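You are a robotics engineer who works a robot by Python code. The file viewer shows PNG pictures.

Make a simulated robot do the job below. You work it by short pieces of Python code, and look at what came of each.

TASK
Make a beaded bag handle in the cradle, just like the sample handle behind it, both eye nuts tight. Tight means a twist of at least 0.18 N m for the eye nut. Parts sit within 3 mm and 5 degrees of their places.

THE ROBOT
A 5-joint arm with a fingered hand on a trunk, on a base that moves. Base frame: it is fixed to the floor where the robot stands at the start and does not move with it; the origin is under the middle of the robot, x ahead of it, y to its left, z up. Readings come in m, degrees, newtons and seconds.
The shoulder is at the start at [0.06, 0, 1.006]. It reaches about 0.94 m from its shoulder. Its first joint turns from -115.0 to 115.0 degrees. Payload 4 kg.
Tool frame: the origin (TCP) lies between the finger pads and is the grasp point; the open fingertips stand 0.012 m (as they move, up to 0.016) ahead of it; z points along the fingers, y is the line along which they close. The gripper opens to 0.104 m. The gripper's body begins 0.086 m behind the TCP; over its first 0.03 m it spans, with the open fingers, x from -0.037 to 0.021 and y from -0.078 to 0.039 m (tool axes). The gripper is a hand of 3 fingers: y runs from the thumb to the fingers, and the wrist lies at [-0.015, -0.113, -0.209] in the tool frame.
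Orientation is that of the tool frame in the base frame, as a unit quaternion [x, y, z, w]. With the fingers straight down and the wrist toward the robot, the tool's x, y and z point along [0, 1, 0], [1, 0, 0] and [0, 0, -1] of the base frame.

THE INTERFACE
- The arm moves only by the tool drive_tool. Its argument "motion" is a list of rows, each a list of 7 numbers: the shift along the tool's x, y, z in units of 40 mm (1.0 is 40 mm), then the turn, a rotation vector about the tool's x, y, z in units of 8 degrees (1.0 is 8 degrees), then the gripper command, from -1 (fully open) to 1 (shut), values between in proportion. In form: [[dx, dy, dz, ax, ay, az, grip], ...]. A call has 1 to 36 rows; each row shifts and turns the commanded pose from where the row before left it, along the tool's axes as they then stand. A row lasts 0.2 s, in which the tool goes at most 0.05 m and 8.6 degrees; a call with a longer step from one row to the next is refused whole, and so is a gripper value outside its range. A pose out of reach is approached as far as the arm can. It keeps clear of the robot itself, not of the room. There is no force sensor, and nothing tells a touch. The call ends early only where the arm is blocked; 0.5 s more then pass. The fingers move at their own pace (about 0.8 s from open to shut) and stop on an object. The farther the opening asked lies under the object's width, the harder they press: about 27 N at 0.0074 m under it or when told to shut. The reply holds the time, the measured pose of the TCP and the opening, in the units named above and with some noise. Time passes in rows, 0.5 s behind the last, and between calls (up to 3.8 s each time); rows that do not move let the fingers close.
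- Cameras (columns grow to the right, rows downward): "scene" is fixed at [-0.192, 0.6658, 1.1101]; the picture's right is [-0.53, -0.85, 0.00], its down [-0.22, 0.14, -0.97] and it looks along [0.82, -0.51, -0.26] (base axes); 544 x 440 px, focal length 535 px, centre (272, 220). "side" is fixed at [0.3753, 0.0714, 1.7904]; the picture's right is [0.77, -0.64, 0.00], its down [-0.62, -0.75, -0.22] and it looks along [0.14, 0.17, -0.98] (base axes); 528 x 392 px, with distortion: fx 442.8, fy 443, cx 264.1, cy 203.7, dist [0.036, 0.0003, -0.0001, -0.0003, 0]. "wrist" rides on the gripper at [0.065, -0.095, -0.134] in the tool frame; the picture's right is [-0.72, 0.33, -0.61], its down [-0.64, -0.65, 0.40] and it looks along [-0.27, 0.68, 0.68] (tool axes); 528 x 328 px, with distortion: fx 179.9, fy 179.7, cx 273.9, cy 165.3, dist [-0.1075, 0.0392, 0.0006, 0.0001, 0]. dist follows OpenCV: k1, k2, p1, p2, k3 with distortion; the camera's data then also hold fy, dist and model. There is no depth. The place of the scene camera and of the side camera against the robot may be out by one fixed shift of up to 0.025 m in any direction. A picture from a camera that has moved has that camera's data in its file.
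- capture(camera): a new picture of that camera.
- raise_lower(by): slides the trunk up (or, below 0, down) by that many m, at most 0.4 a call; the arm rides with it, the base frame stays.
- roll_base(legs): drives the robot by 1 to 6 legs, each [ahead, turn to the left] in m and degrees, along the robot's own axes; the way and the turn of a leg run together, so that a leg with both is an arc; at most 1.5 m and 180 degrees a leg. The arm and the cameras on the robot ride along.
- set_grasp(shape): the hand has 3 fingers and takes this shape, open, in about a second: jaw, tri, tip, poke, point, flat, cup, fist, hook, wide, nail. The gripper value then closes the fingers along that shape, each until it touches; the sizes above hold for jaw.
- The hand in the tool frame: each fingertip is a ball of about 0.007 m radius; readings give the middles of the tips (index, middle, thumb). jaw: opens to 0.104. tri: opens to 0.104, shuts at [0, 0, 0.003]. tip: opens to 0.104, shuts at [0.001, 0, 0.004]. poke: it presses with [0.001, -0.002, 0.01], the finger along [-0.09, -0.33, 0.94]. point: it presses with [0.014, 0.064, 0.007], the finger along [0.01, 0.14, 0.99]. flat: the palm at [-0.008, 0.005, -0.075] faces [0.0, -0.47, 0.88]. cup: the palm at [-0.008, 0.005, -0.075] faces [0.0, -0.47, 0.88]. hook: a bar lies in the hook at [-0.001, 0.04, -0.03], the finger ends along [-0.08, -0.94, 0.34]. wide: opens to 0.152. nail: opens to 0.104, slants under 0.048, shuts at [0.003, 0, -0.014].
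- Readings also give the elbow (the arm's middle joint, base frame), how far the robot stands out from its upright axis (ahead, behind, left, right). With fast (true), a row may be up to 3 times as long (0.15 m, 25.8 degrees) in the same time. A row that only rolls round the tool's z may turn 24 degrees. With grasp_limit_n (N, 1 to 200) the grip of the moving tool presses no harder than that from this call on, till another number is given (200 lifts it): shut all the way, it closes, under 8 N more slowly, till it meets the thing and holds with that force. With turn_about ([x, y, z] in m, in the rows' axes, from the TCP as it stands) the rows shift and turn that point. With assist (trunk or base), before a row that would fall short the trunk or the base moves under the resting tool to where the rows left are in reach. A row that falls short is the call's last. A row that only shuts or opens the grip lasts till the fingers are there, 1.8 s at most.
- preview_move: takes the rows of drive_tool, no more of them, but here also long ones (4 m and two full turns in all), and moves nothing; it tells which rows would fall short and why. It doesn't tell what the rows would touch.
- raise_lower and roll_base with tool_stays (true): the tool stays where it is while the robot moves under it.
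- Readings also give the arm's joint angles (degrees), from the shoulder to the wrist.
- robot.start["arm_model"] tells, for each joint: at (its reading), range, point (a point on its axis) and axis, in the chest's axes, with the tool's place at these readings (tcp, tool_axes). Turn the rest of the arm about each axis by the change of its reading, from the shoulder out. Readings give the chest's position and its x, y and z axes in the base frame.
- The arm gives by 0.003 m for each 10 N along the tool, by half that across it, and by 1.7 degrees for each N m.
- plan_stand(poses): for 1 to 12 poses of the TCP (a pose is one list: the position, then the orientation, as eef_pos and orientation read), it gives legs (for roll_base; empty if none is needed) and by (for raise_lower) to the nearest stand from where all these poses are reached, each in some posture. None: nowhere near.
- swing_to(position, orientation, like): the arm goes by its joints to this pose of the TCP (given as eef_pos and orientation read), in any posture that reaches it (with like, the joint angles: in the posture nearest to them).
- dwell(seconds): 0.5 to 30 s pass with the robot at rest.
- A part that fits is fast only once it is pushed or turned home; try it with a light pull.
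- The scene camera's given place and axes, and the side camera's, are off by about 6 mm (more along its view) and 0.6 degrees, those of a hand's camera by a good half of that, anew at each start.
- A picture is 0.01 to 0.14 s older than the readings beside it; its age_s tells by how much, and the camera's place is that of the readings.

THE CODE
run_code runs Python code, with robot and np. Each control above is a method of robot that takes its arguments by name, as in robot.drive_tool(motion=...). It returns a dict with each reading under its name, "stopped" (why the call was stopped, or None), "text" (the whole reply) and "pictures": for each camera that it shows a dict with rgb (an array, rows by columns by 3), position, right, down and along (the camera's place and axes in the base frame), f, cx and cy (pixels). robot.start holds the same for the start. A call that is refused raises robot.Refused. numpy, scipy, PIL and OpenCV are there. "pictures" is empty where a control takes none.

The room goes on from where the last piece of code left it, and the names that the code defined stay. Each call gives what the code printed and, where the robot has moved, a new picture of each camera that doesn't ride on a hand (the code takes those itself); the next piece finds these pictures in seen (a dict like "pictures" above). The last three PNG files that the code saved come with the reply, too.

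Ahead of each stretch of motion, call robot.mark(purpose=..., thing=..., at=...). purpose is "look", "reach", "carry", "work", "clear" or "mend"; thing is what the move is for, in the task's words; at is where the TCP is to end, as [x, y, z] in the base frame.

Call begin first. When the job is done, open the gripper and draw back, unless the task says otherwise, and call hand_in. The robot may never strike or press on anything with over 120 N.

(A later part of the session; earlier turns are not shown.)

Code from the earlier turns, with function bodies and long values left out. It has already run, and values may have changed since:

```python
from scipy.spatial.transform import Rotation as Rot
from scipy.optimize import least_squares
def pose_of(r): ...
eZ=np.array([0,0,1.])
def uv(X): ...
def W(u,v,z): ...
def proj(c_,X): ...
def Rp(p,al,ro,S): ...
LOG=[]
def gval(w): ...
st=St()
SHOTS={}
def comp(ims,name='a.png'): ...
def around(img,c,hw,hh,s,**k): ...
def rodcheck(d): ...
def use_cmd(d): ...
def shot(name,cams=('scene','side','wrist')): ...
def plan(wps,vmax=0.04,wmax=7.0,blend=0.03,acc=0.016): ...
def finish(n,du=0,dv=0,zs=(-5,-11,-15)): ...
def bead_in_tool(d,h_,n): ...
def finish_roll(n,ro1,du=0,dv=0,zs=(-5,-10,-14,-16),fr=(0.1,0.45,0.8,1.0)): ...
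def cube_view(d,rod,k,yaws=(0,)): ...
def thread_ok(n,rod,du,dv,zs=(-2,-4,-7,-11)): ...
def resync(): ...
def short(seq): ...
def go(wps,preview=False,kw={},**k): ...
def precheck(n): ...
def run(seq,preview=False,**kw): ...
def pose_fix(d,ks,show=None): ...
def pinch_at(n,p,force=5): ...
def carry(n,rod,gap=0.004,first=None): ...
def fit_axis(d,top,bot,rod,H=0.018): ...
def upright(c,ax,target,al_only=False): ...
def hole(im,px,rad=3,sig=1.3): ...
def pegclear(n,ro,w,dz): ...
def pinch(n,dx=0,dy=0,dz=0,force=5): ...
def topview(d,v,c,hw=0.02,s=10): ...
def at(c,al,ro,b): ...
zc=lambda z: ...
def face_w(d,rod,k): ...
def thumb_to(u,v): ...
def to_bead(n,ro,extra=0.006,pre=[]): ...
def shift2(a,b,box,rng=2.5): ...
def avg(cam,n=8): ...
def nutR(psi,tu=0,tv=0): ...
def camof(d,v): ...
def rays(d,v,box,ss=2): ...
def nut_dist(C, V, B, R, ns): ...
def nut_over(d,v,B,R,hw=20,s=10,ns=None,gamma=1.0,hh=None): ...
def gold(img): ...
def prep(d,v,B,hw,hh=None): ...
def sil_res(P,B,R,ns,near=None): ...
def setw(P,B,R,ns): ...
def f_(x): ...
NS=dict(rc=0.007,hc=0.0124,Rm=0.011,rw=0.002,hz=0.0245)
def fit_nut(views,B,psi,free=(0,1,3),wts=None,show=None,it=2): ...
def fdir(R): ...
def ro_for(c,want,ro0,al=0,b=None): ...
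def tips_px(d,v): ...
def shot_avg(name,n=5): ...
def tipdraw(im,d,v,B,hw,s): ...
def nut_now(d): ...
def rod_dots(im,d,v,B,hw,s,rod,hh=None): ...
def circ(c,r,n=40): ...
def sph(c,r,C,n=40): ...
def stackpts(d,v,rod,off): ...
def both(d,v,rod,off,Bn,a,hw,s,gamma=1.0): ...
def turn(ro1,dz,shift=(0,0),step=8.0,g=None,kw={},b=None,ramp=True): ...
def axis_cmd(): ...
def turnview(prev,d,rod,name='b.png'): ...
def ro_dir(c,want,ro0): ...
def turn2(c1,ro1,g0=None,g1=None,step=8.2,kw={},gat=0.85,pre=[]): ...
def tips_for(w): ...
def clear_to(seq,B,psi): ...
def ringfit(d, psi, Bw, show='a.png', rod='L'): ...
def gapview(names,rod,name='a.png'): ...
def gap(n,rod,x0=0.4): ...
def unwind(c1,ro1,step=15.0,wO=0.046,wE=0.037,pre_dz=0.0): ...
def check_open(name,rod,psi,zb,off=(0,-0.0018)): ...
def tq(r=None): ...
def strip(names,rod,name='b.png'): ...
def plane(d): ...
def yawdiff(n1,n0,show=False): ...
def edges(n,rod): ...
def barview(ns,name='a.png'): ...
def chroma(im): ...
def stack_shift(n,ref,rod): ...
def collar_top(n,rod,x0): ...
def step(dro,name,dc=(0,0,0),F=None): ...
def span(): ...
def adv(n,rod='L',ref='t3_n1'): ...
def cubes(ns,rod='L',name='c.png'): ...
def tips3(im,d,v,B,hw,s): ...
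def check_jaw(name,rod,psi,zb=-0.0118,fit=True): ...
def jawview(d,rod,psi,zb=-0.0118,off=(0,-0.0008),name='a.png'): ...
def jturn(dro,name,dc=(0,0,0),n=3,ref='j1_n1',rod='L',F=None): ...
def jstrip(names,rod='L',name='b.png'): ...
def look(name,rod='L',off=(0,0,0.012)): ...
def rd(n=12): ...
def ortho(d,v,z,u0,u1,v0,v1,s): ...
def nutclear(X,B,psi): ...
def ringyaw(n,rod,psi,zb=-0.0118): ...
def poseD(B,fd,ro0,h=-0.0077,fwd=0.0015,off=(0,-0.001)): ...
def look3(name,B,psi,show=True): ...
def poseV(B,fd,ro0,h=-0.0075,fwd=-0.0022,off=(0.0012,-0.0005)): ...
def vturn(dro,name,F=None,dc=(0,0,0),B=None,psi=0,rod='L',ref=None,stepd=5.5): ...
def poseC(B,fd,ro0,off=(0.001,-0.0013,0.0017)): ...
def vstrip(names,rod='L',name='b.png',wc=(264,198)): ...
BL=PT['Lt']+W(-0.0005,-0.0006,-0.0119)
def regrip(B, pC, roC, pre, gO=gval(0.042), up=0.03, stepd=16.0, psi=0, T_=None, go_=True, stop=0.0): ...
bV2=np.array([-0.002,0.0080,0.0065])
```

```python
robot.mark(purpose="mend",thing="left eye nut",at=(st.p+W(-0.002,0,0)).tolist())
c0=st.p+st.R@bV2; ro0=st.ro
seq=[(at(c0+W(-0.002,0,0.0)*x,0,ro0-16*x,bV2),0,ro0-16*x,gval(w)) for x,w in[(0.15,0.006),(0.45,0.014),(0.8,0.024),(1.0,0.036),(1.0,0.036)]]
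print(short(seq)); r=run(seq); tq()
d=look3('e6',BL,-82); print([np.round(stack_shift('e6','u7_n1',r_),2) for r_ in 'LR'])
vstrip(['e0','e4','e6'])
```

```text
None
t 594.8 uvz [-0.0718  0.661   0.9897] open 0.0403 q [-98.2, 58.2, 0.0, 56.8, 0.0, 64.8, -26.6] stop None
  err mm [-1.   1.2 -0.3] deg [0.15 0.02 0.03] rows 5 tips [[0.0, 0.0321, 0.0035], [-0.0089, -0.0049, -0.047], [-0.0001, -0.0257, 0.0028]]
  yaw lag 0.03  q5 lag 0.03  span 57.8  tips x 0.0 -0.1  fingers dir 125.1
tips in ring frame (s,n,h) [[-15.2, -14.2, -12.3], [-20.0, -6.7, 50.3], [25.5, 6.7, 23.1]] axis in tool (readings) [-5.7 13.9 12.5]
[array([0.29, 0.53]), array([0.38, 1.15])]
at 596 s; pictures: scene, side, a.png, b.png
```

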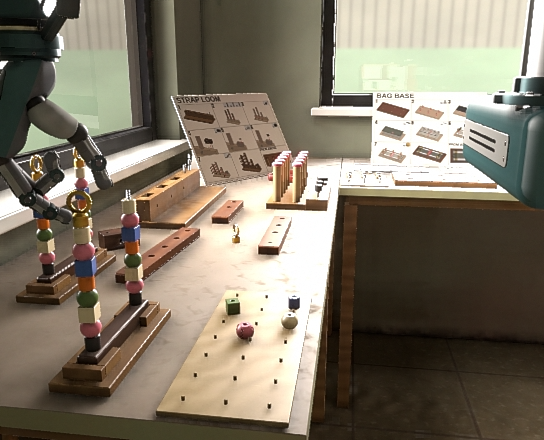

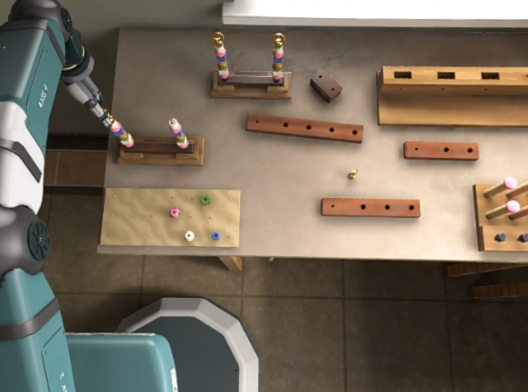

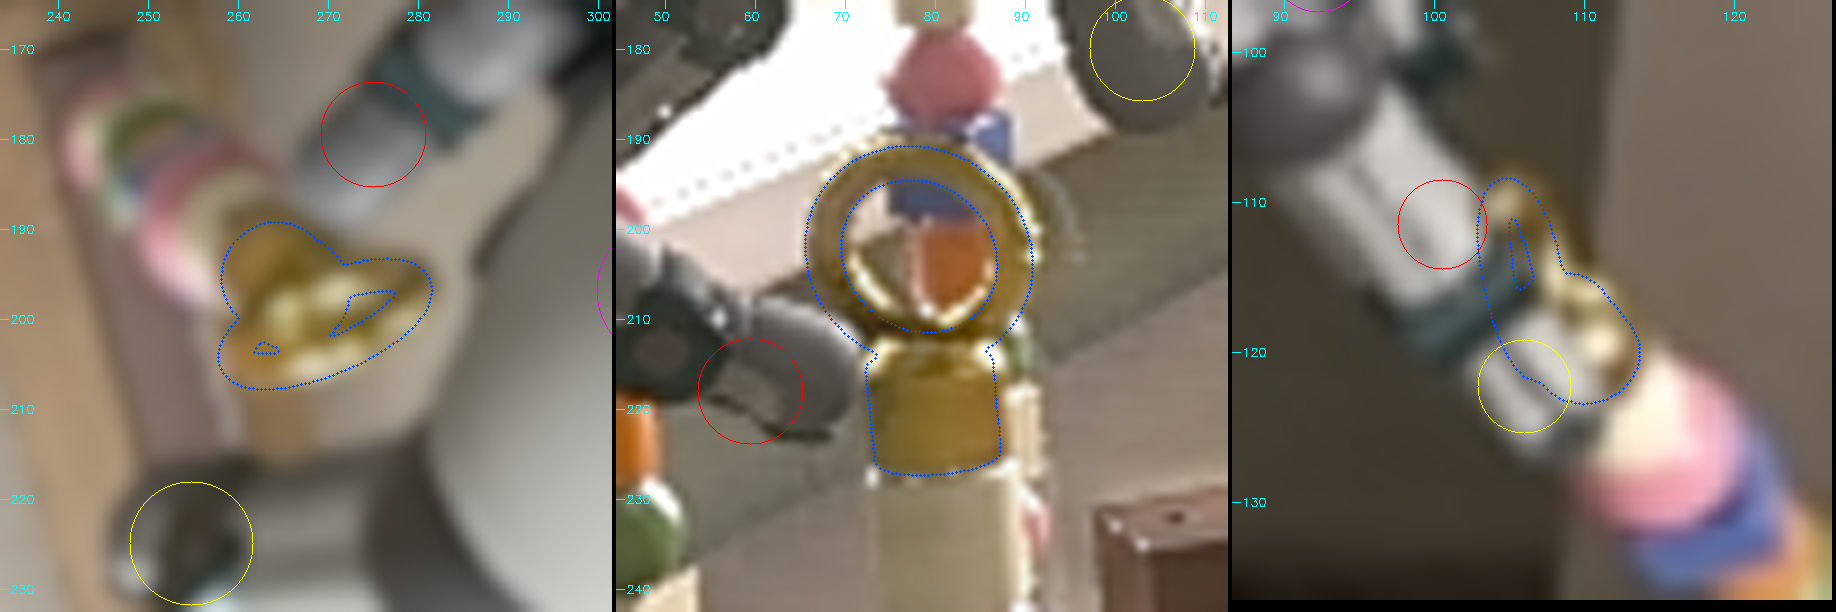

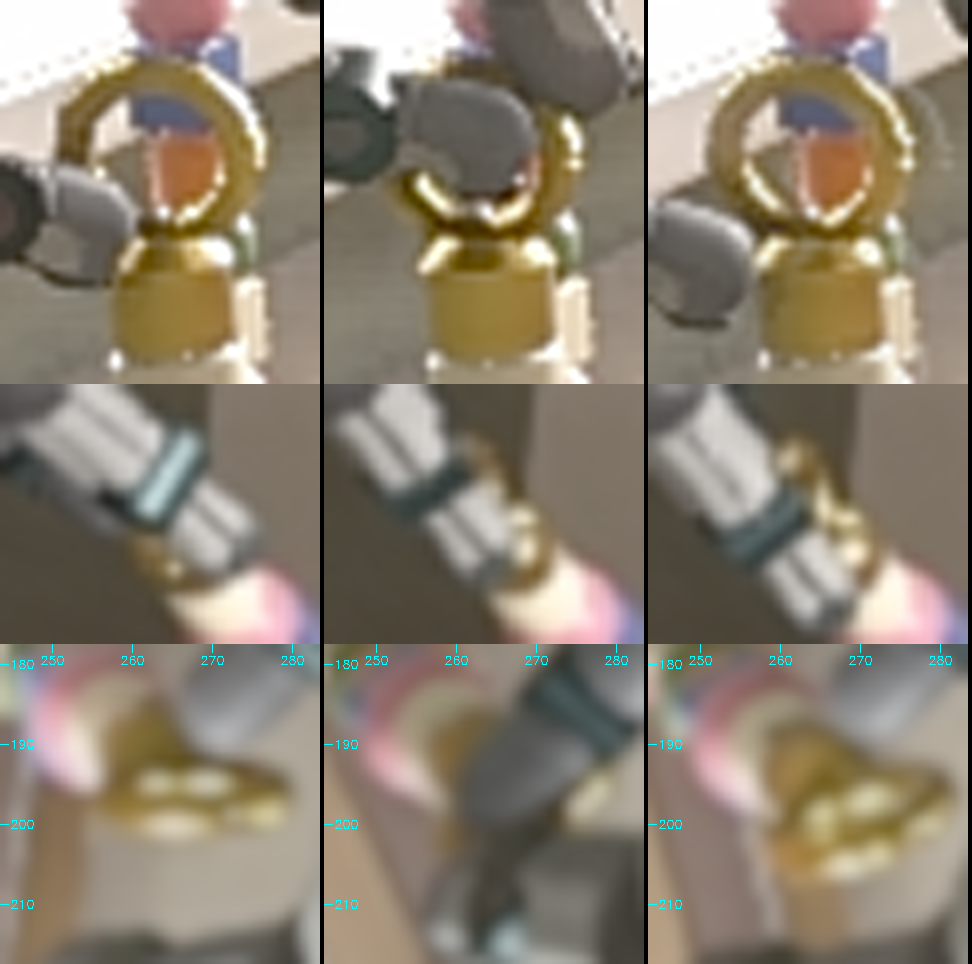

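```python
from scipy.optimize import minimize_scalar
byt={r['t']:r for r in LOG}
keys=list(SHOTS.keys()); keys=keys[keys.index('s24_n1'):]
for k in keys:
    s=SHOTS[k]; r=byt.get(s['r']['t']); pc,Rc=s['cmd']
    if r is None: continue
    q5=r['joint angles'][6]
    res=minimize_scalar(lambda ro:Rot.from_matrix(Rp(pc,0,ro,st.S)@Rc.T).magnitude(),bounds=(q5-5,q5+5),method='bounded',options=dict(xatol=1e-4))
    pm,Rm=pose_of(r); ye=np.degrees(Rot.from_matrix(Rm@Rc.T).as_rotvec())[2]; T=np.array(r['fingertips'])*1000
    print('%-7s ro %7.2f q5lag %5.2f yaw %5.2f fit %.2f  x %5.1f %5.1f span %5.1f op %.1f %s'%(k,res.x,res.x-q5,ye,np.degrees(res.fun),T[0,0],T[2,0],T[0,1]-T[2,1],r['opening']*1000,r['shape']))
```

```text
s24_n1  ro  -14.50 q5lag -0.00 yaw -0.04 fit 0.00  x   2.0   1.7 span  29.9 op 17.6 tip
s25_n1  ro   19.50 q5lag  0.10 yaw  0.16 fit 0.00  x   1.4   1.7 span  30.3 op 17.7 tip
s26_n1  ro   51.50 q5lag  0.10 yaw  0.15 fit 0.00  x   0.5  -0.8 span  30.6 op 17.1 tip
s27_n1  ro   83.50 q5lag  0.10 yaw -0.03 fit 0.00  x  -0.1   0.6 span  30.1 op 18.0 tip
s28_n1  ro  111.50 q5lag -0.30 yaw -0.28 fit 0.00  x   2.2   0.5 span   9.8 op 0.0 tip
m2_n1   ro  111.50 q5lag  0.20 yaw  0.18 fit 0.00  x   8.0  -0.5 span   6.3 op 0.0 tip
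u6_n1   ro   68.26 q5lag -0.14 yaw -0.16 fit 0.00  x   0.5   0.1 span  50.9 op 34.1 tip
u7_n1   ro   68.26 q5lag -0.24 yaw -0.32 fit 0.00  x   0.5   0.1 span  50.9 op 34.5 tip
g7_n1   ro   68.26 q5lag -0.14 yaw -0.18 fit 0.00  x   1.2  -0.7 span  29.9 op 13.6 tip
g8_n1   ro   68.26 q5lag -0.14 yaw -0.14 fit 0.00  x   2.1  -5.4 span  16.2 op 10.7 tip
m3_n1   ro   68.26 q5lag -0.14 yaw -0.23 fit 0.00  x  -0.1   0.3 span  54.3 op 38.5 tip
j0_n1   ro   18.77 q5lag -0.13 yaw -0.21 fit 18.00  x   6.0   0.5 span  23.4 op 22.1 jaw
j1_n1   ro   18.77 q5lag  0.07 yaw  0.08 fit 18.00  x   6.3   0.2 span  34.8 op 18.7 jaw
j2_n1   ro   18.77 q5lag  0.07 yaw  0.08 fit 18.00  x   6.1   0.2 span  16.5 op 2.0 jaw
j3_n1   ro   18.77 q5lag  0.17 yaw  0.09 fit 18.00  x   5.4   2.0 span  11.6 op 0.6 jaw
j4_n1   ro   28.77 q5lag  0.07 yaw  0.07 fit 18.00  x   6.3  -0.1 span  10.5 op 0.1 jaw
j5_n1   ro   28.77 q5lag  0.17 yaw  0.14 fit 18.00  x   6.4  -1.0 span   6.7 op 0.1 jaw
j6_n1   ro   28.77 q5lag -0.13 yaw  0.08 fit 18.00  x   5.5  -0.4 span  47.6 op 39.3 jaw
k0_n1   ro   28.77 q5lag -0.13 yaw  0.08 fit 18.00  x   5.5  -0.4 span  47.6 op 39.3 jaw
k1_n1   ro   24.29 q5lag  0.09 yaw  0.18 fit 0.00  x   7.0   0.1 span  56.3 op 37.3 jaw
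k2_n1   ro   24.29 q5lag  0.19 yaw  0.30 fit 0.00  x   6.9   0.1 span  57.5 op 40.4 jaw
k3_n1   ro   24.29 q5lag -0.11 yaw -0.12 fit 0.00  x   5.7   0.1 span  56.4 op 40.0 jaw
k3b_n1  ro   24.29 q5lag -0.11 yaw -0.12 fit 0.00  x   5.7   0.1 span  56.4 op 40.0 jaw
k4_n1   ro   -3.86 q5lag -0.16 yaw -0.15 fit 0.00  x   5.6   0.1 span  53.7 op 38.7 jaw
k5_n1   ro   -3.86 q5lag -0.16 yaw -0.15 fit 0.00  x   6.8   0.4 span  52.2 op 36.1 jaw
k6_n1   ro  -34.83 q5lag -0.23 yaw -0.22 fit 0.00  x   5.9  -0.2 span  50.0 op 34.9 jaw
k7_n1   ro  -34.83 q5lag -0.03 yaw -0.10 fit 0.00  x   5.7  -0.7 span  44.1 op 31.5 jaw
k8_n1   ro  -34.83 q5lag -0.03 yaw  0.20 fit 0.00  x   6.0  -0.1 span  46.0 op 33.9 jaw
k9_n1   ro   23.56 q5lag -0.14 yaw -0.18 fit 0.00  x   5.8  -0.1 span  48.8 op 33.3 jaw
q0_n1   ro   78.25 q5lag -0.15 yaw -0.09 fit 0.00  x   1.0   1.0 span  47.6 op 36.3 tip
q1_n1   ro   78.25 q5lag -0.15 yaw -0.10 fit 0.00  x   0.0   0.2 span  36.2 op 21.4 tip
q2_n1   ro   98.25 q5lag -0.15 yaw -0.04 fit 0.00  x   1.7  -1.6 span  33.6 op 21.5 tip
q3_n1   ro   98.25 q5lag -0.15 yaw -0.04 fit 0.00  x  -0.1   0.0 span  56.7 op 42.6 tip
q4_n1   ro   19.41 q5lag -0.19 yaw -0.16 fit 0.00  x   6.1   0.3 span  54.7 op 39.7 jaw
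q5_n1   ro   19.41 q5lag -0.09 yaw  0.06 fit 0.00  x   6.4   0.5 span  25.3 op 11.9 jaw
q6_n1   ro   19.41 q5lag -0.19 yaw -0.00 fit 0.00  x   5.9   1.2 span   9.5 op 3.6 jaw
q7_n1   ro   19.41 q5lag -0.09 yaw  0.05 fit 0.00  x   7.4   3.8 span   3.6 op 4.6 jaw
v0_n1   ro   36.03 q5lag  0.13 yaw  0.18 fit 0.00  x   5.5   0.1 span  58.0 op 41.7 jaw
v1_n1   ro   36.03 q5lag  0.23 yaw  0.15 fit 0.00  x   6.5  -0.2 span  32.6 op 16.8 jaw
v2_n1   ro   52.03 q5lag -0.07 yaw  0.11 fit 0.00  x   6.1  -3.7 span  22.1 op 13.1 jaw
v3_n1   ro   68.03 q5lag  0.13 yaw  0.18 fit 0.00  x   6.4  -1.3 span  15.3 op 6.0 jaw
v4_n1   ro   68.03 q5lag  0.13 yaw  0.28 fit 0.00  x   5.7  -0.2 span  58.6 op 43.7 jaw
c0_n1   ro   28.49 q5lag -0.01 yaw  0.03 fit 0.00  x  -0.7   0.9 span  54.0 op 38.8 tip
c1_n1   ro   28.49 q5lag -0.01 yaw -0.06 fit 0.00  x   0.7   0.1 span  20.0 op 15.2 tip
c2_n1   ro   52.49 q5lag  0.09 yaw  0.27 fit 0.00  x   2.5  -2.3 span  16.6 op 13.6 tip
c3_n1   ro   72.49 q5lag  0.19 yaw  0.24 fit 0.00  x   2.0  -3.0 span  13.2 op 8.7 tip
c4_n1   ro   90.49 q5lag  0.09 yaw  0.11 fit 0.00  x   2.0  -3.8 span  12.6 op 8.1 tip
c5_n1   ro  116.49 q5lag  0.29 yaw  0.31 fit 0.00  x   2.0  -3.1 span  12.7 op 8.0 tip
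c6_n1   ro  142.49 q5lag -0.01 yaw  0.09 fit 0.00  x   2.8  -2.1 span  13.7 op 6.5 tip
c7_n1   ro  168.49 q5lag  0.29 yaw  0.18 fit 0.00  x   5.9  11.9 span   3.3 op 5.3 tip
d0_n1   ro  -64.72 q5lag  0.28 yaw  0.32 fit 0.00  x   0.3  -0.4 span  57.1 op 41.4 tip
d1_n1   ro  -64.72 q5lag  0.28 yaw  0.34 fit 0.00  x   1.1   1.1 span  29.4 op 21.8 tip
d2_n1   ro  -64.72 q5lag  0.28 yaw  0.35 fit 0.00  x  -0.2  -0.7 span  41.7 op 24.9 tip
d3_n1   ro  -64.72 q5lag -0.12 yaw  0.03 fit 0.00  x  -0.4  -0.1 span  28.8 op 12.9 tip
d4_n1   ro  -64.72 q5lag  0.28 yaw  0.42 fit 0.00  x   0.1   0.0 span  29.9 op 18.1 tip
d5_n1   ro  -64.72 q5lag  0.28 yaw  0.51 fit 0.00  x   0.6  -0.5 span  23.9 op 16.1 tip
d6_n1   ro  -52.72 q5lag  0.48 yaw  0.49 fit 0.00  x   1.9  -3.1 span  21.6 op 13.4 tip
d7_n1   ro  -47.57 q5lag  0.13 yaw -0.05 fit 0.00  x  -0.9  -0.1 span  48.2 op 32.6 tip
e0      ro  -47.57 q5lag  0.13 yaw -0.05 fit 0.00  x  -0.9  -0.1 span  48.2 op 32.6 tip
e1      ro  -47.57 q5lag  0.13 yaw -0.05 fit 0.00  x   1.3  -0.2 span  19.2 op 14.2 tip
e2      ro  -29.57 q5lag  0.23 yaw  0.33 fit 0.00  x   1.3  -0.9 span  16.6 op 8.4 tip
e3      ro  -23.57 q5lag  0.33 yaw  0.27 fit 0.00  x   1.9  -1.4 span  13.7 op 6.2 tip
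e4      ro  -16.57 q5lag  0.43 yaw  0.47 fit 0.00  x   2.2  -3.0 span  14.3 op 5.6 tip
e5      ro  -10.57 q5lag  0.13 yaw  0.07 fit 0.00  x   4.0  12.3 span -17.4 op 5.3 tip
e6      ro  -26.57 q5lag  0.03 yaw  0.03 fit 0.00  x   0.0  -0.1 span  57.8 op 40.3 tip
at 596 s; pictures: none, as the robot has not moved
```

```python
for a,b in [('k2_n1','k1_n1'),('k3_n1','k1_n1'),('d1_n1','d0_n1'),('d3_n1','d2_n1'),('d4_n1','d2_n1'),('d5_n1','d4_n1'),('d6_n1','d5_n1'),('d7_n1','d6_n1'),('e1','e0'),('e2','e0'),('e3','e0'),('e4','e0'),('e5','e0'),('e6','e0'),('e2','e6'),('e3','e6'),('e4','e6'),('e5','e6'),('e4','e5'),('e3','e5'),('c1_n1','c0_n1'),('c2_n1','c1_n1'),('c3_n1','c2_n1'),('c4_n1','c3_n1'),('c5_n1','c4_n1'),('c6_n1','c5_n1'),('c7_n1','c6_n1'),('c3_n1','u7_n1'),('c3_n1','v4_n1'),('c4_n1','q3_n1'),('c2_n1','v2_n1'),('v3_n1','v4_n1')]:
    try: print(a,b,yawdiff(a,b))
    except Exception as e: print(a,b,'err',e)
```

```text
k2_n1 k1_n1 yaw 0.06 tilt [-0.07 -0.  ] shift [-0.1 -0.1 -0.2] n 61 med 0.13
k3_n1 k1_n1 yaw -0.40 tilt [-0.35  0.21] shift [ 3.5  0.4 -1.7] n 52 med 1.21
d1_n1 d0_n1 yaw -0.03 tilt [0.15 0.  ] shift [-0.4  0.1  0.9] n 55 med 0.28
d3_n1 d2_n1 yaw -0.34 tilt [0.05 0.03] shift [-1.5  0.8  1. ] n 52 med 0.24
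d4_n1 d2_n1 yaw -0.01 tilt [-0.07 -0.01] shift [ 0.3  0.9 -1.2] n 52 med 0.19
d5_n1 d4_n1 yaw 0.07 tilt [0.08 0.04] shift [-1.6 -0.3  2.1] n 50 med 0.25
d6_n1 d5_n1 yaw 0.19 tilt [ 0.09 -0.09] shift [ 0.  -0.9 -0.6] n 56 med 0.47
d7_n1 d6_n1 yaw -0.38 tilt [-0.05  0.  ] shift [ 1.4  0.6 -0.5] n 59 med 0.24
e1 e0 yaw 0.01 tilt [0.01 0.09] shift [ 0.5 -0.2  0.7] n 58 med 0.17
e2 e0 yaw 0.18 tilt [-0.06  0.01] shift [ 0.5 -0.7 -0.7] n 48 med 0.36
e3 e0 yaw 0.34 tilt [ 0.01 -0.  ] shift [ 0.2 -1.6  0.2] n 44 med 0.35
e4 e0 yaw 0.45 tilt [0.11 0.04] shift [ 0.2 -1.1 -0.9] n 41 med 0.31
e5 e0 yaw 0.12 tilt [0.09 0.06] shift [ 0.6 -2.1 -1.3] n 41 med 0.38
e6 e0 yaw -0.02 tilt [-0.    0.01] shift [-0.2 -1.  -0.9] n 47 med 0.40
e2 e6 yaw 0.32 tilt [-0.13  0.01] shift [0.4 0.4 0. ] n 45 med 0.23
e3 e6 yaw 0.50 tilt [-0.16 -0.06] shift [-0.2 -0.2  0.3] n 49 med 0.26
e4 e6 yaw 0.62 tilt [0.32 0.02] shift [-0.1 -1.9  0.6] n 49 med 0.37
e5 e6 yaw 0.26 tilt [ 0.07 -0.02] shift [-0.  -1.3 -1. ] n 47 med 0.41
e4 e5 yaw 0.31 tilt [ 0.09 -0.08] shift [-0.8  0.7  0.5] n 57 med 0.30
e3 e5 yaw 0.22 tilt [-0.28 -0.08] shift [-0.4  1.6  0.8] n 53 med 0.38
c1_n1 c0_n1 yaw 0.03 tilt [0.1  0.06] shift [ 0.3 -0.5  0.7] n 49 med 0.30
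c2_n1 c1_n1 yaw 0.41 tilt [-1.02  0.16] shift [ -0.4  -0.2 -12.2] n 24 med 1.16
c3_n1 c2_n1 yaw 0.19 tilt [-0.39  0.01] shift [0.1 0.3 1.9] n 34 med 0.94
c4_n1 c3_n1 yaw 0.01 tilt [ 0.11 -0.04] shift [-0.8 -0.2  0.5] n 37 med 0.55
c5_n1 c4_n1 yaw 0.12 tilt [-0.12  0.05] shift [0.2 0.8 1. ] n 30 med 0.43
c6_n1 c5_n1 yaw -0.32 tilt [0.19 0.63] shift [ 4.2 -0.4  2.9] n 39 med 0.86
c7_n1 c6_n1 yaw 0.17 tilt [-0.31  0.05] shift [ 1.6  2.3 -0.3] n 34 med 0.44
c3_n1 u7_n1 yaw 0.44 tilt [0.11 0.04] shift [-0.8 -1.1  0.9] n 45 med 0.41
c3_n1 v4_n1 yaw 0.09 tilt [-0.02 -0.04] shift [ 0.2 -1.1  0.2] n 47 med 0.53
c4_n1 q3_n1 yaw 0.35 tilt [-0.08  0.05] shift [-0.1  0.  -0.6] n 44 med 0.37
c2_n1 v2_n1 yaw 0.13 tilt [-0.58 -0.05] shift [-0.6  0.6 -0.1] n 40 med 0.75
v3_n1 v4_n1 yaw 0.04 tilt [-0.   -0.05] shift [ 0.9 -0.7 -0.2] n 49 med 0.50
at 596 s; pictures: none, as the robot has not moved
```

```python
ims=[around(SHOTS[n]['scene'],(62,200),36,30,8,gamma=0.6) for n in ['e0','e4','e6']]
comp(ims,'a.png')
ims=[around(SHOTS[n]['wrist'],(276,188),30,30,9,gamma=0.6) for n in ['e0','e1','e6']]
comp(ims,'b.png')
```

```text
at 596 s; pictures: a.png, b.png
```

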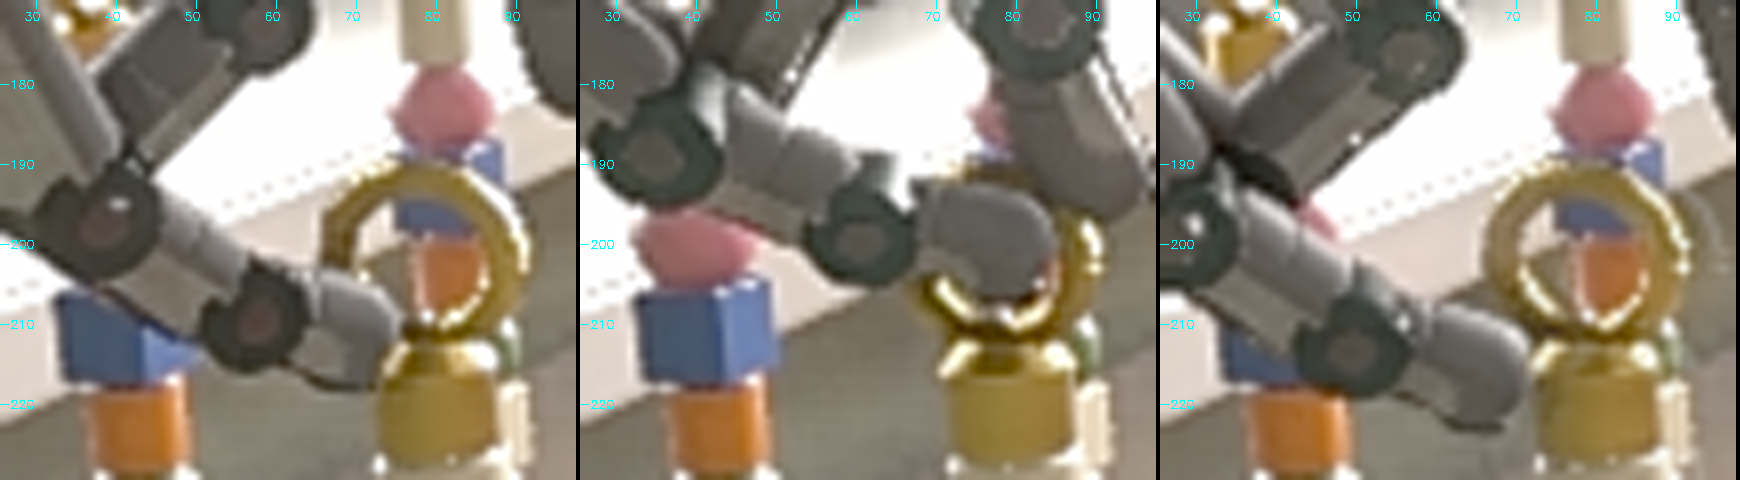

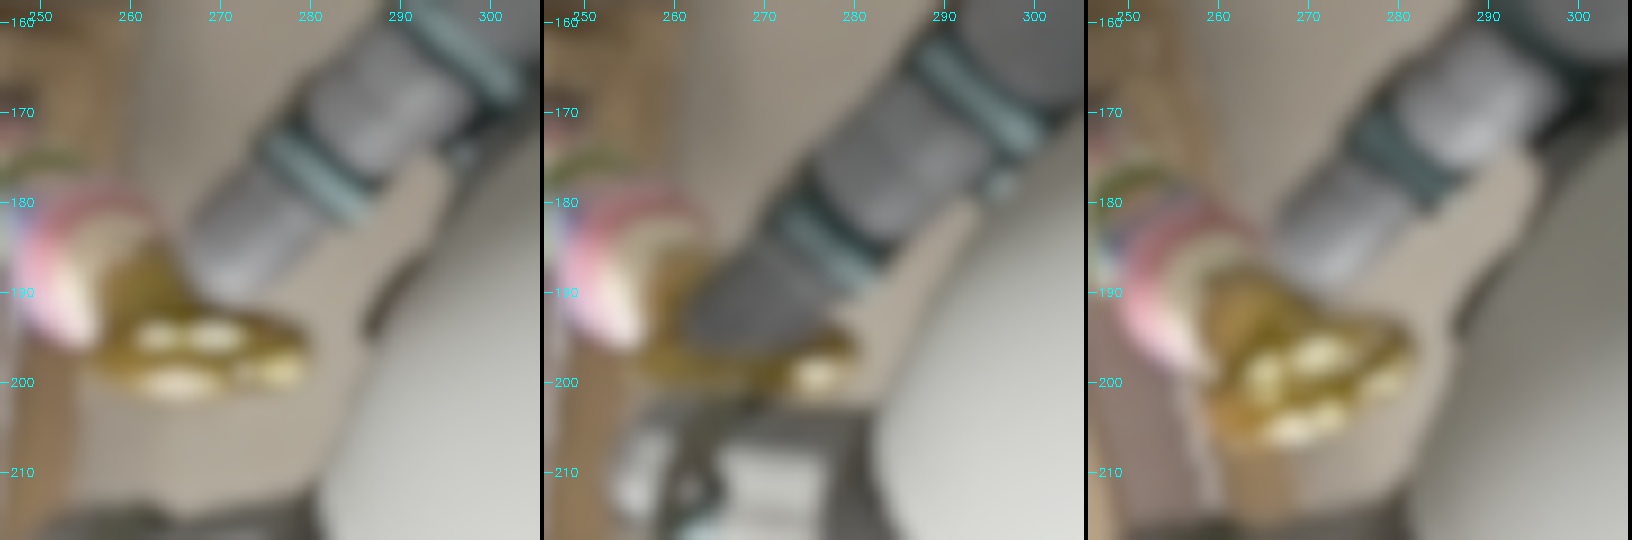

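```python
def on_toolx(n,px,x):
    d=SHOTS[n]; p,R=d['cmd']; r=byt[d['r']['t']]; p=(p+pose_of(r)[0])/2
    s=least_squares(lambda yz:proj('scene',p+R@np.r_[x,yz])[0]-np.array(px),np.array([0.02,0.01]))
    return np.r_[x,s.x]
Hm=lambda R:np.array([np.cross(R[:,0],eZ)*np.sign(np.cross(R[:,0],eZ)@R[:,1]),R[:,0],eZ])
for n,tip,dip,pip in [('e0',(69,211),(57.5,209.5),(38.5,197.5)),('e4',(78,199.8),(60.3,199.3),(34.5,189)),('e6',(65,215.5),(49.8,213.5),(27,200))]:
    R=SHOTS[n]['cmd'][1]; T=np.array(SHOTS[n]['r']['fingertips'])[0]
    a=on_toolx(n,tip,T[0]); b=on_toolx(n,dip,T[0]+0.002+0.0072); c=on_toolx(n,pip,T[0]+0.004+0.0085)
    M=Hm(R)@R
    print(n,'reading',T*1000,'tip',(a*1000).round(1),'dip',(b*1000).round(1),'pip',(c*1000).round(1))
    for q in (b-a,c-b):
        v=M@q*1000; print('   f,x,h',v.round(1),'elev %.1f'%np.degrees(np.arctan2(v[2],v[0])))
print(Hm(st.R)@st.R)
```

```text
e0 reading [-0.9 24.1  4. ] tip [-0.9 25.1  4.7] dip [  8.3  34.5 -10.2] pip [ 11.6  40.1 -34.2]
   f,x,h [16.5  9.2  6.2] elev 20.7
   f,x,h [18.9  3.3 15.8] elev 39.9
e4 reading [2.2 5.1 1.5] tip [2.2 6.8 1.5] dip [ 11.4  17.3 -10.9] pip [ 14.7  27.5 -34.1]
   f,x,h [15.9  9.2  3.6] elev 12.7
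   f,x,h [22.1  3.3 12.4] elev 29.3
e6 reading [ 0.  32.1  3.5] tip [ 0.  27.2  4.9] dip [ 9.2 35.4 -8.6] pip [ 12.5  40.7 -33.2]
   f,x,h [14.7  9.2  6. ] elev 22.1
   f,x,h [19.1  3.3 16.4] elev 40.7
[[ 4.70023968e-18  7.98612681e-01 -6.01845317e-01]
 [ 1.00000000e+00  4.22346826e-17 -4.81142710e-17]
 [-5.69499951e-06 -6.01845317e-01 -7.98612681e-01]]
at 596 s; pictures: none, as the robot has not moved
```

```python
wT=0.016
tipT=np.array([0.0,0.0150,0.0040]); axT=np.array([0.09,0.603,-0.797]); axT/=np.linalg.norm(axT)
bT=tipT+axT*0.006
offT=W(0.001,-0.0012,0.0021)
def poseT(B,fd,ro0,back=0.0,off=offT):
    c=B+eZ*NS['hz']+off; b=bT-axT*back; ro=ro_for(c,fd,ro0,0,b); return at(c,0,ro,b),ro
pP,roP=poseT(BL,176,-80,back=0.018); print(uv(pP),roP,uv(st.p),st.ro)
p0=st.p.copy(); ro0=st.ro
w_=np.array([0.5,0.9,1,1,1,1,1,0.7,0.3]); f=np.cumsum(w_)/w_.sum()
seq=[]
for x in f:
    w=0.036+(wT-0.036)*np.clip((x-0.3)/0.55,0,1); seq.append([p0+(pP-p0)*min(1,1.3*x),0,ro0+(roP-ro0)*x,w])
ws=[0.036,0.036,0.036,0.031,0.026,0.021,wT,wT,wT]
seq=[(s[0],0,s[2],gval(w)) for s,w in zip(seq,ws)]
for (p_,al,ro,g_),w in zip(seq,ws):
    R_=Rp(p_,0,ro,st.S); ti=p_-offT+R_@np.array([0,0.007+w/2,0.004]); th=p_-offT+R_@np.array([0,-0.007-w/2,0.003])
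    print(round(ro,1),np.round(nutR(-82).T@(ti-BL)*1000-[0,0,24.5],1),round(nutclear(ti,BL,-82),1),round(nutclear(th,BL,-82),1))
print(short(seq))
```

```text
[-0.07013886  0.6650728   0.99744094] -74.98496281324466 [-0.07078458  0.65985274  0.99001579] -26.573177700190968
-29.8 [ -9.8 -12.3  -9.5] 2.1 13.5
-35.7 [ -9.6 -13.7  -8.3] 3.4 13.7
-42.3 [ -9.1 -15.   -7. ] 4.7 14.1
-48.8 [ -7.2 -14.7  -4.2] 5.2 12.3
-55.4 [ -5.5 -13.9  -1.4] 5.8 10.6
-61.9 [ -4.1 -12.6   1.4] 5.3 9.1
-68.4 [ -2.4 -11.2   3.3] 4.1 7.0
-73.0 [ -1.7 -11.4   3.3] 4.5 7.1
-75.0 [ -1.3 -11.5   3.3] 4.7 7.1
None
at 596 s; pictures: scene, side
```

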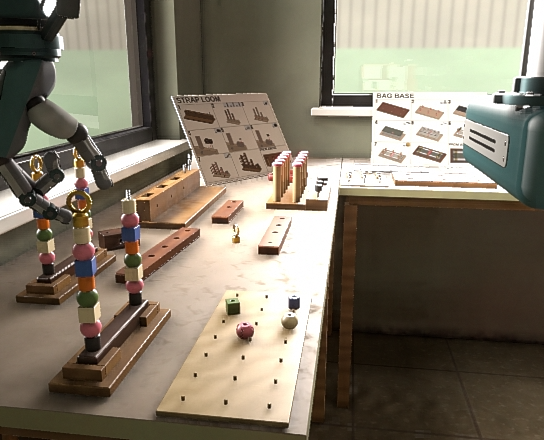

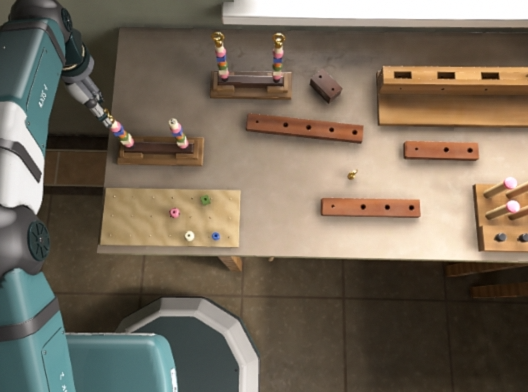

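```python
robot.mark(purpose="reach",thing="left eye nut",at=pP.tolist())
r=run(seq,grasp_limit_n=27); tq()
d=look3('f0',BL,-82); print([np.round(stack_shift('f0','u7_n1',r_),2) for r_ in 'LR'])
```

```text
t 598.1 uvz [-0.0721  0.6657  0.9976] open 0.0121 q [-100.8, 55.3, 0.0, 61.0, 0.0, 63.4, -75.1] stop None
  err mm [-1.9  0.6  0.2] deg [0.33 0.21 0.14] rows 9 tips [[0.0016, 0.0081, 0.0031], [-0.0087, -0.003, -0.0541], [-0.0002, -0.0108, 0.0032]]
  yaw lag 0.14  q5 lag 0.12  span 18.9  tips x 1.6 -0.2  fingers dir 176.0
tips in ring frame (s,n,h) [[1.7, -8.0, 10.4], [-13.7, -30.8, 62.8], [3.1, 7.2, 21.7]] axis in tool (readings) [-1.7 13.6 22.7]
[array([0.3 , 0.15]), array([0.35, 0.9 ])]
at 598 s; pictures: scene, side, a.png
```

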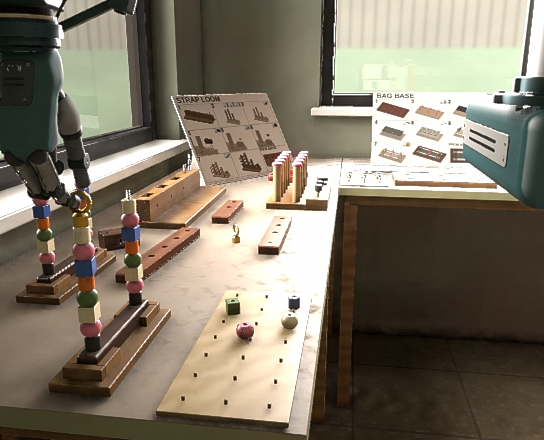

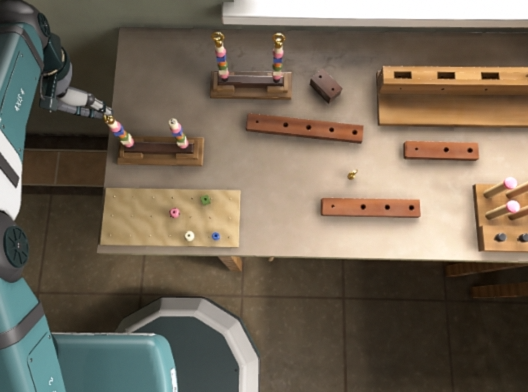

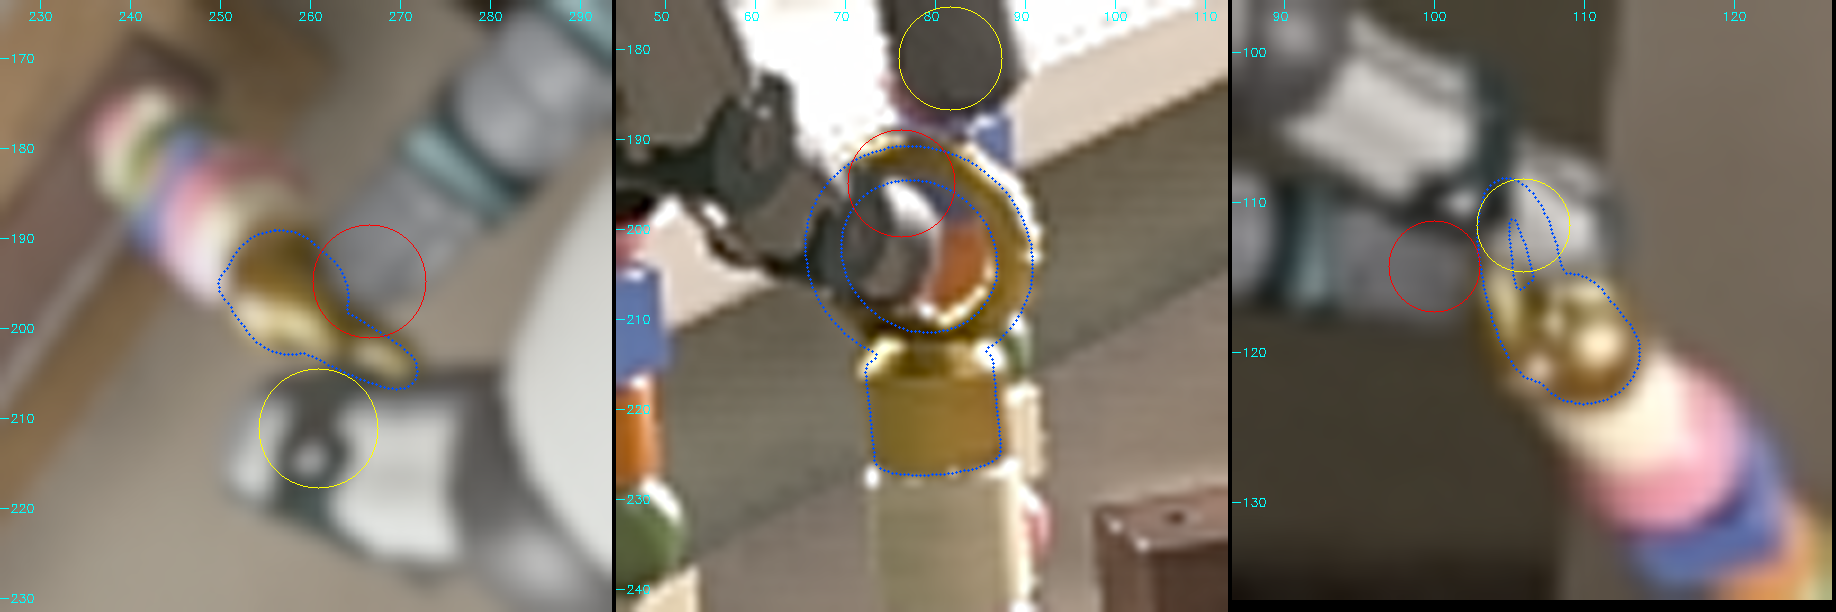

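```python
c=robot.capture(camera='wrist'); print({k:(v if k!='pictures' else None) for k,v in c.items()})
d=shot_avg('f0',8); d['side']=(d['side'].astype(np.float32)+7*avg('side',7))/8
def ovl(d,B,psi,tips,off,name='a.png'):
    dd=dict(d); p,R=d['cmd']; dd['cmd']=(p-off,R); dd['r']=dict(d['r']); dd['r']['fingertips']=tips
    dw=dict(d); dw['r']=dd['r']; Rn=nutR(psi); Bw=B+off+W(0.0005,-0.001,0)
    comp([tips3(nut_over(d,'wrist',Bw,Rn,34,9,gamma=0.7),dw,'wrist',Bw,34,9),tips3(nut_over(d,'scene',B,Rn,34,9,gamma=0.7),dd,'scene',B,34,9),tips3(nut_over(d,'side',B,Rn,20,15,gamma=0.8),dd,'side',B,20,15)],name)
tipsT=[tipT,[-0.009,-0.003,-0.05],[0,-0.015,0.003]]
ovl(d,BL,-82,tipsT,offT)
```

```text
{'stopped': None, 'text': 'taken', 'taken': '', 'pictures': None}
at 598 s; pictures: a.png
```

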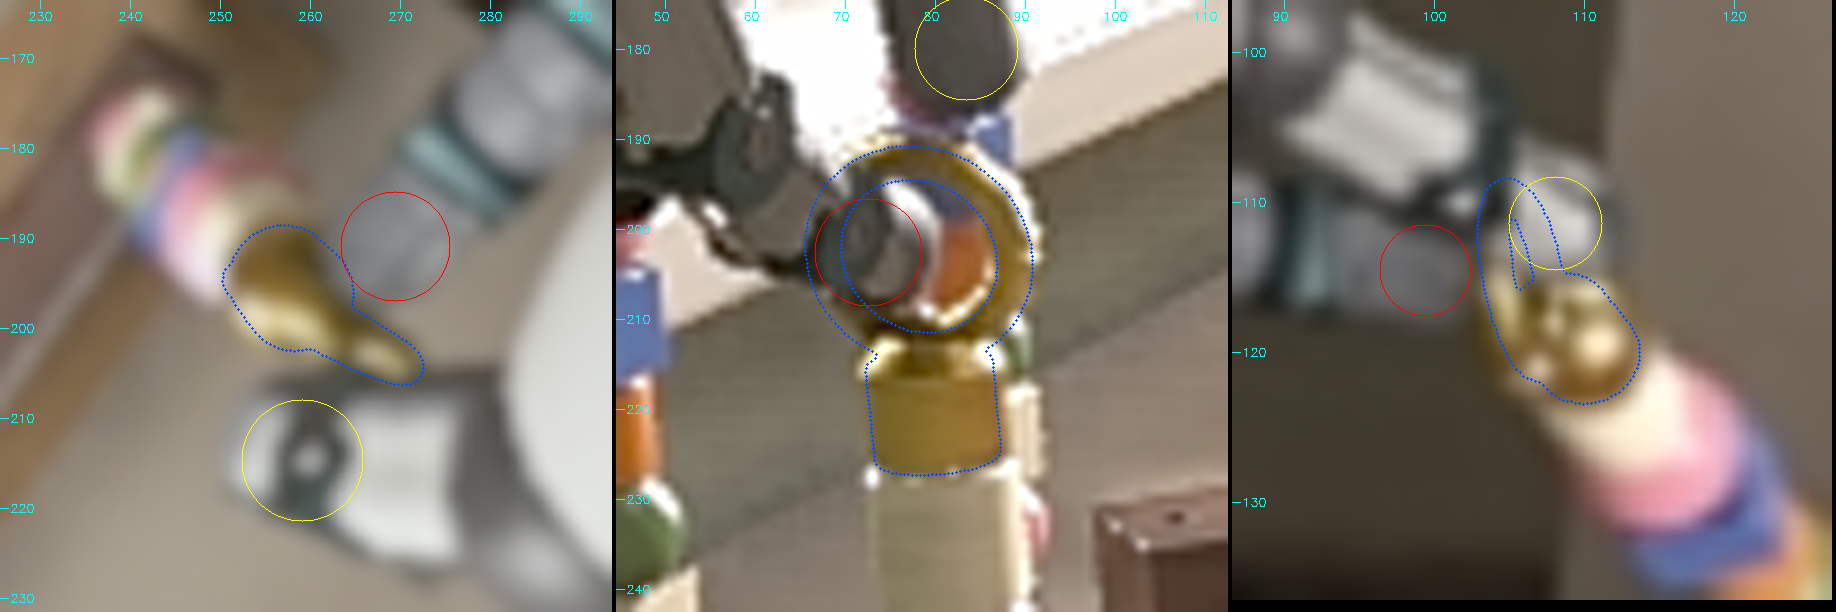

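```python
tipT=np.array([0.0,0.0130,0.0040]); bT=tipT+axT*0.006; offT=W(0.001,-0.0003,0.0021)
seq=[]
for bk in (0.0150,0.0125,0.009,0.0055,0.0025,0.0006,0.0):
    p_,ro_=poseT(BL,176,st.ro,back=bk); seq.append((p_,0,ro_,st.g))
print([np.round(uv(s[0]-st.p)*1000,1) for s in seq],short(seq))
robot.mark(purpose="reach",thing="left eye nut",at=seq[-1][0].tolist())
r=run(seq); tq()
d=look3('f1',BL,-82); print([np.round(stack_shift('f1','u7_n1',r_),2) for r_ in 'LR'])
```

```text
[array([ 1.3,  0.2, -2. ]), array([ 3.7,  0.2, -2.7]), array([ 7.1,  0.3, -3.7]), array([10.4,  0.4, -4.6]), array([13.3,  0.5, -5.4]), array([15.1,  0.5, -5.9]), array([15.7,  0.5, -6.1])] None
t 600.2 uvz [-0.0603  0.6681  0.9953] open 0.0161 q [-99.7, 55.2, 0.0, 61.4, 0.0, 62.8, -76.4] stop None
  err mm [-5.9  2.5  4. ] deg [0.48 0.1  0.35] rows 7 tips [[0.0005, 0.0133, 0.0036], [-0.0088, -0.0034, -0.0475], [-0.0002, -0.0166, 0.0034]]
  yaw lag 0.35  q5 lag 0.01  span 29.9  tips x 0.5 -0.2  fingers dir 176.0
tips in ring frame (s,n,h) [[-0.9, 0.5, 4.6], [-13.6, -14.6, 55.4], [3.4, 23.9, 22.7]] axis in tool (readings) [ 1.5 21.4 13.8]
[array([8.48, 1.46]), array([2.91, 1.91])]
at 600 s; pictures: scene, side, a.png
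```

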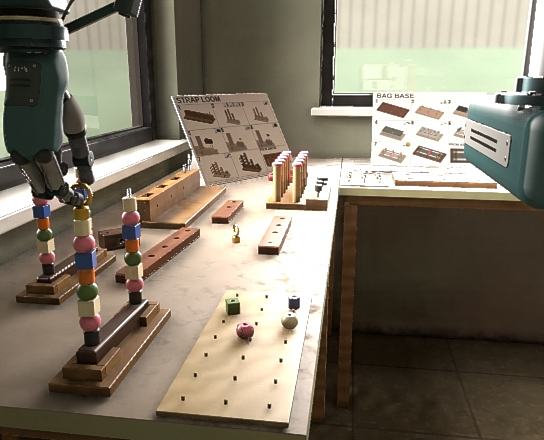

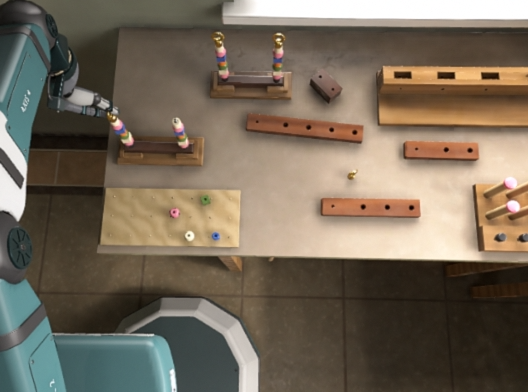

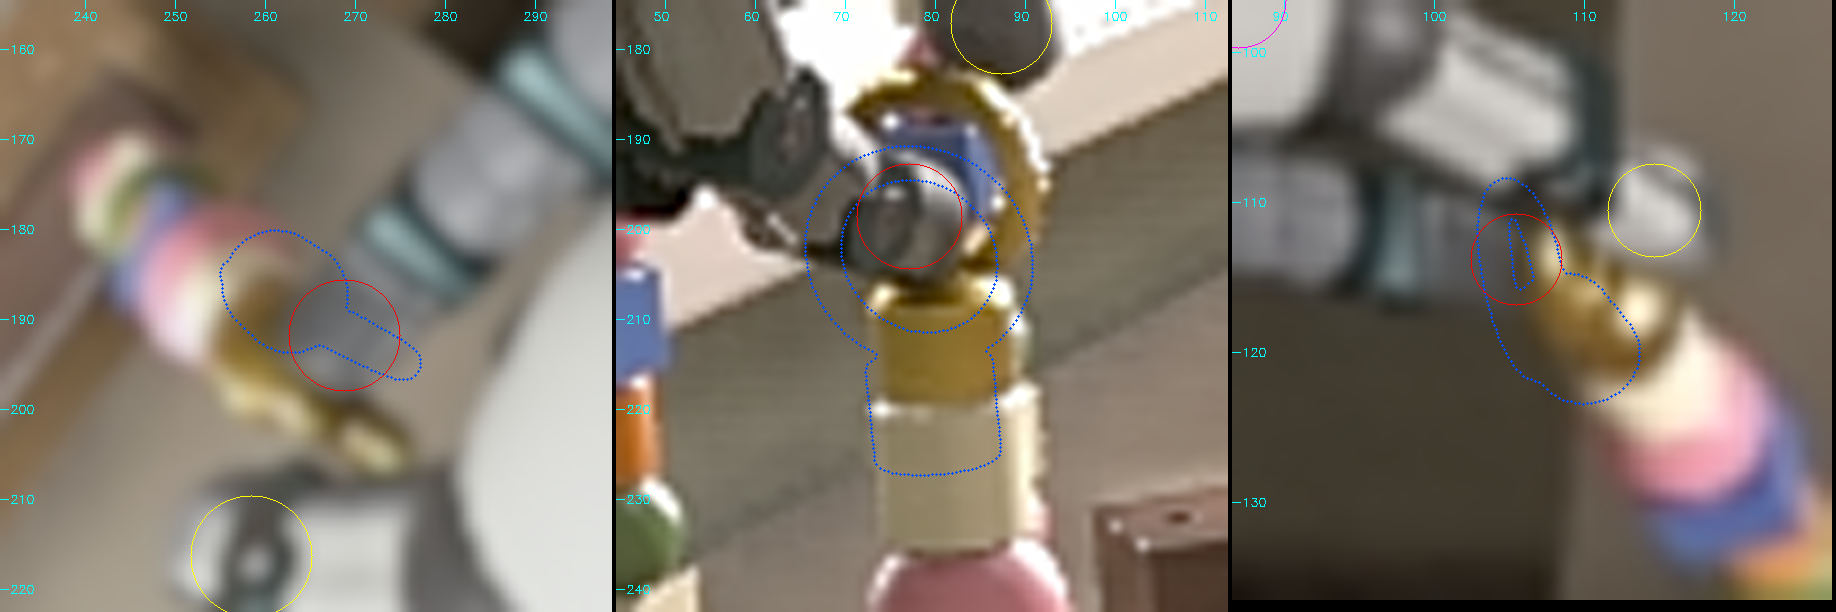

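```python
seq=[]
for bk in (0.004,0.008,0.012,0.015,0.0175,0.0185):
    p_,ro_=poseT(BL,176,st.ro,back=bk); seq.append((p_,0,ro_,st.g))
robot.mark(purpose="mend",thing="left eye nut",at=seq[-1][0].tolist())
r=run(seq); tq()
d=look3('f2',BL,-82); print([np.round(stack_shift('f2','u7_n1',r_),2) for r_ in 'LR'])
```

```text
t 601.9 uvz [-0.0729  0.6664  0.9939] open 0.017 q [-100.9, 55.7, 0.0, 60.5, 0.0, 63.6, -74.9] stop None
  err mm [-0.7  1.2 -2.5] deg [ 0.22  0.15 -0.  ] rows 6 tips [[0.0002, 0.0154, 0.0037], [-0.0088, -0.0034, -0.0475], [-0.0002, -0.0166, 0.0034]]
  yaw lag -0.00  q5 lag 0.10  span 32.0  tips x 0.2 -0.2  fingers dir 176.0
tips in ring frame (s,n,h) [[-1.6, -13.8, 1.8], [-13.7, -27.4, 54.0], [3.3, 11.1, 21.3]] axis in tool (readings) [-1.1 10.6 20.3]
[array([ 0.32, -0.4 ]), array([0.33, 0.85])]
at 602 s; pictures: scene, side, a.png
```

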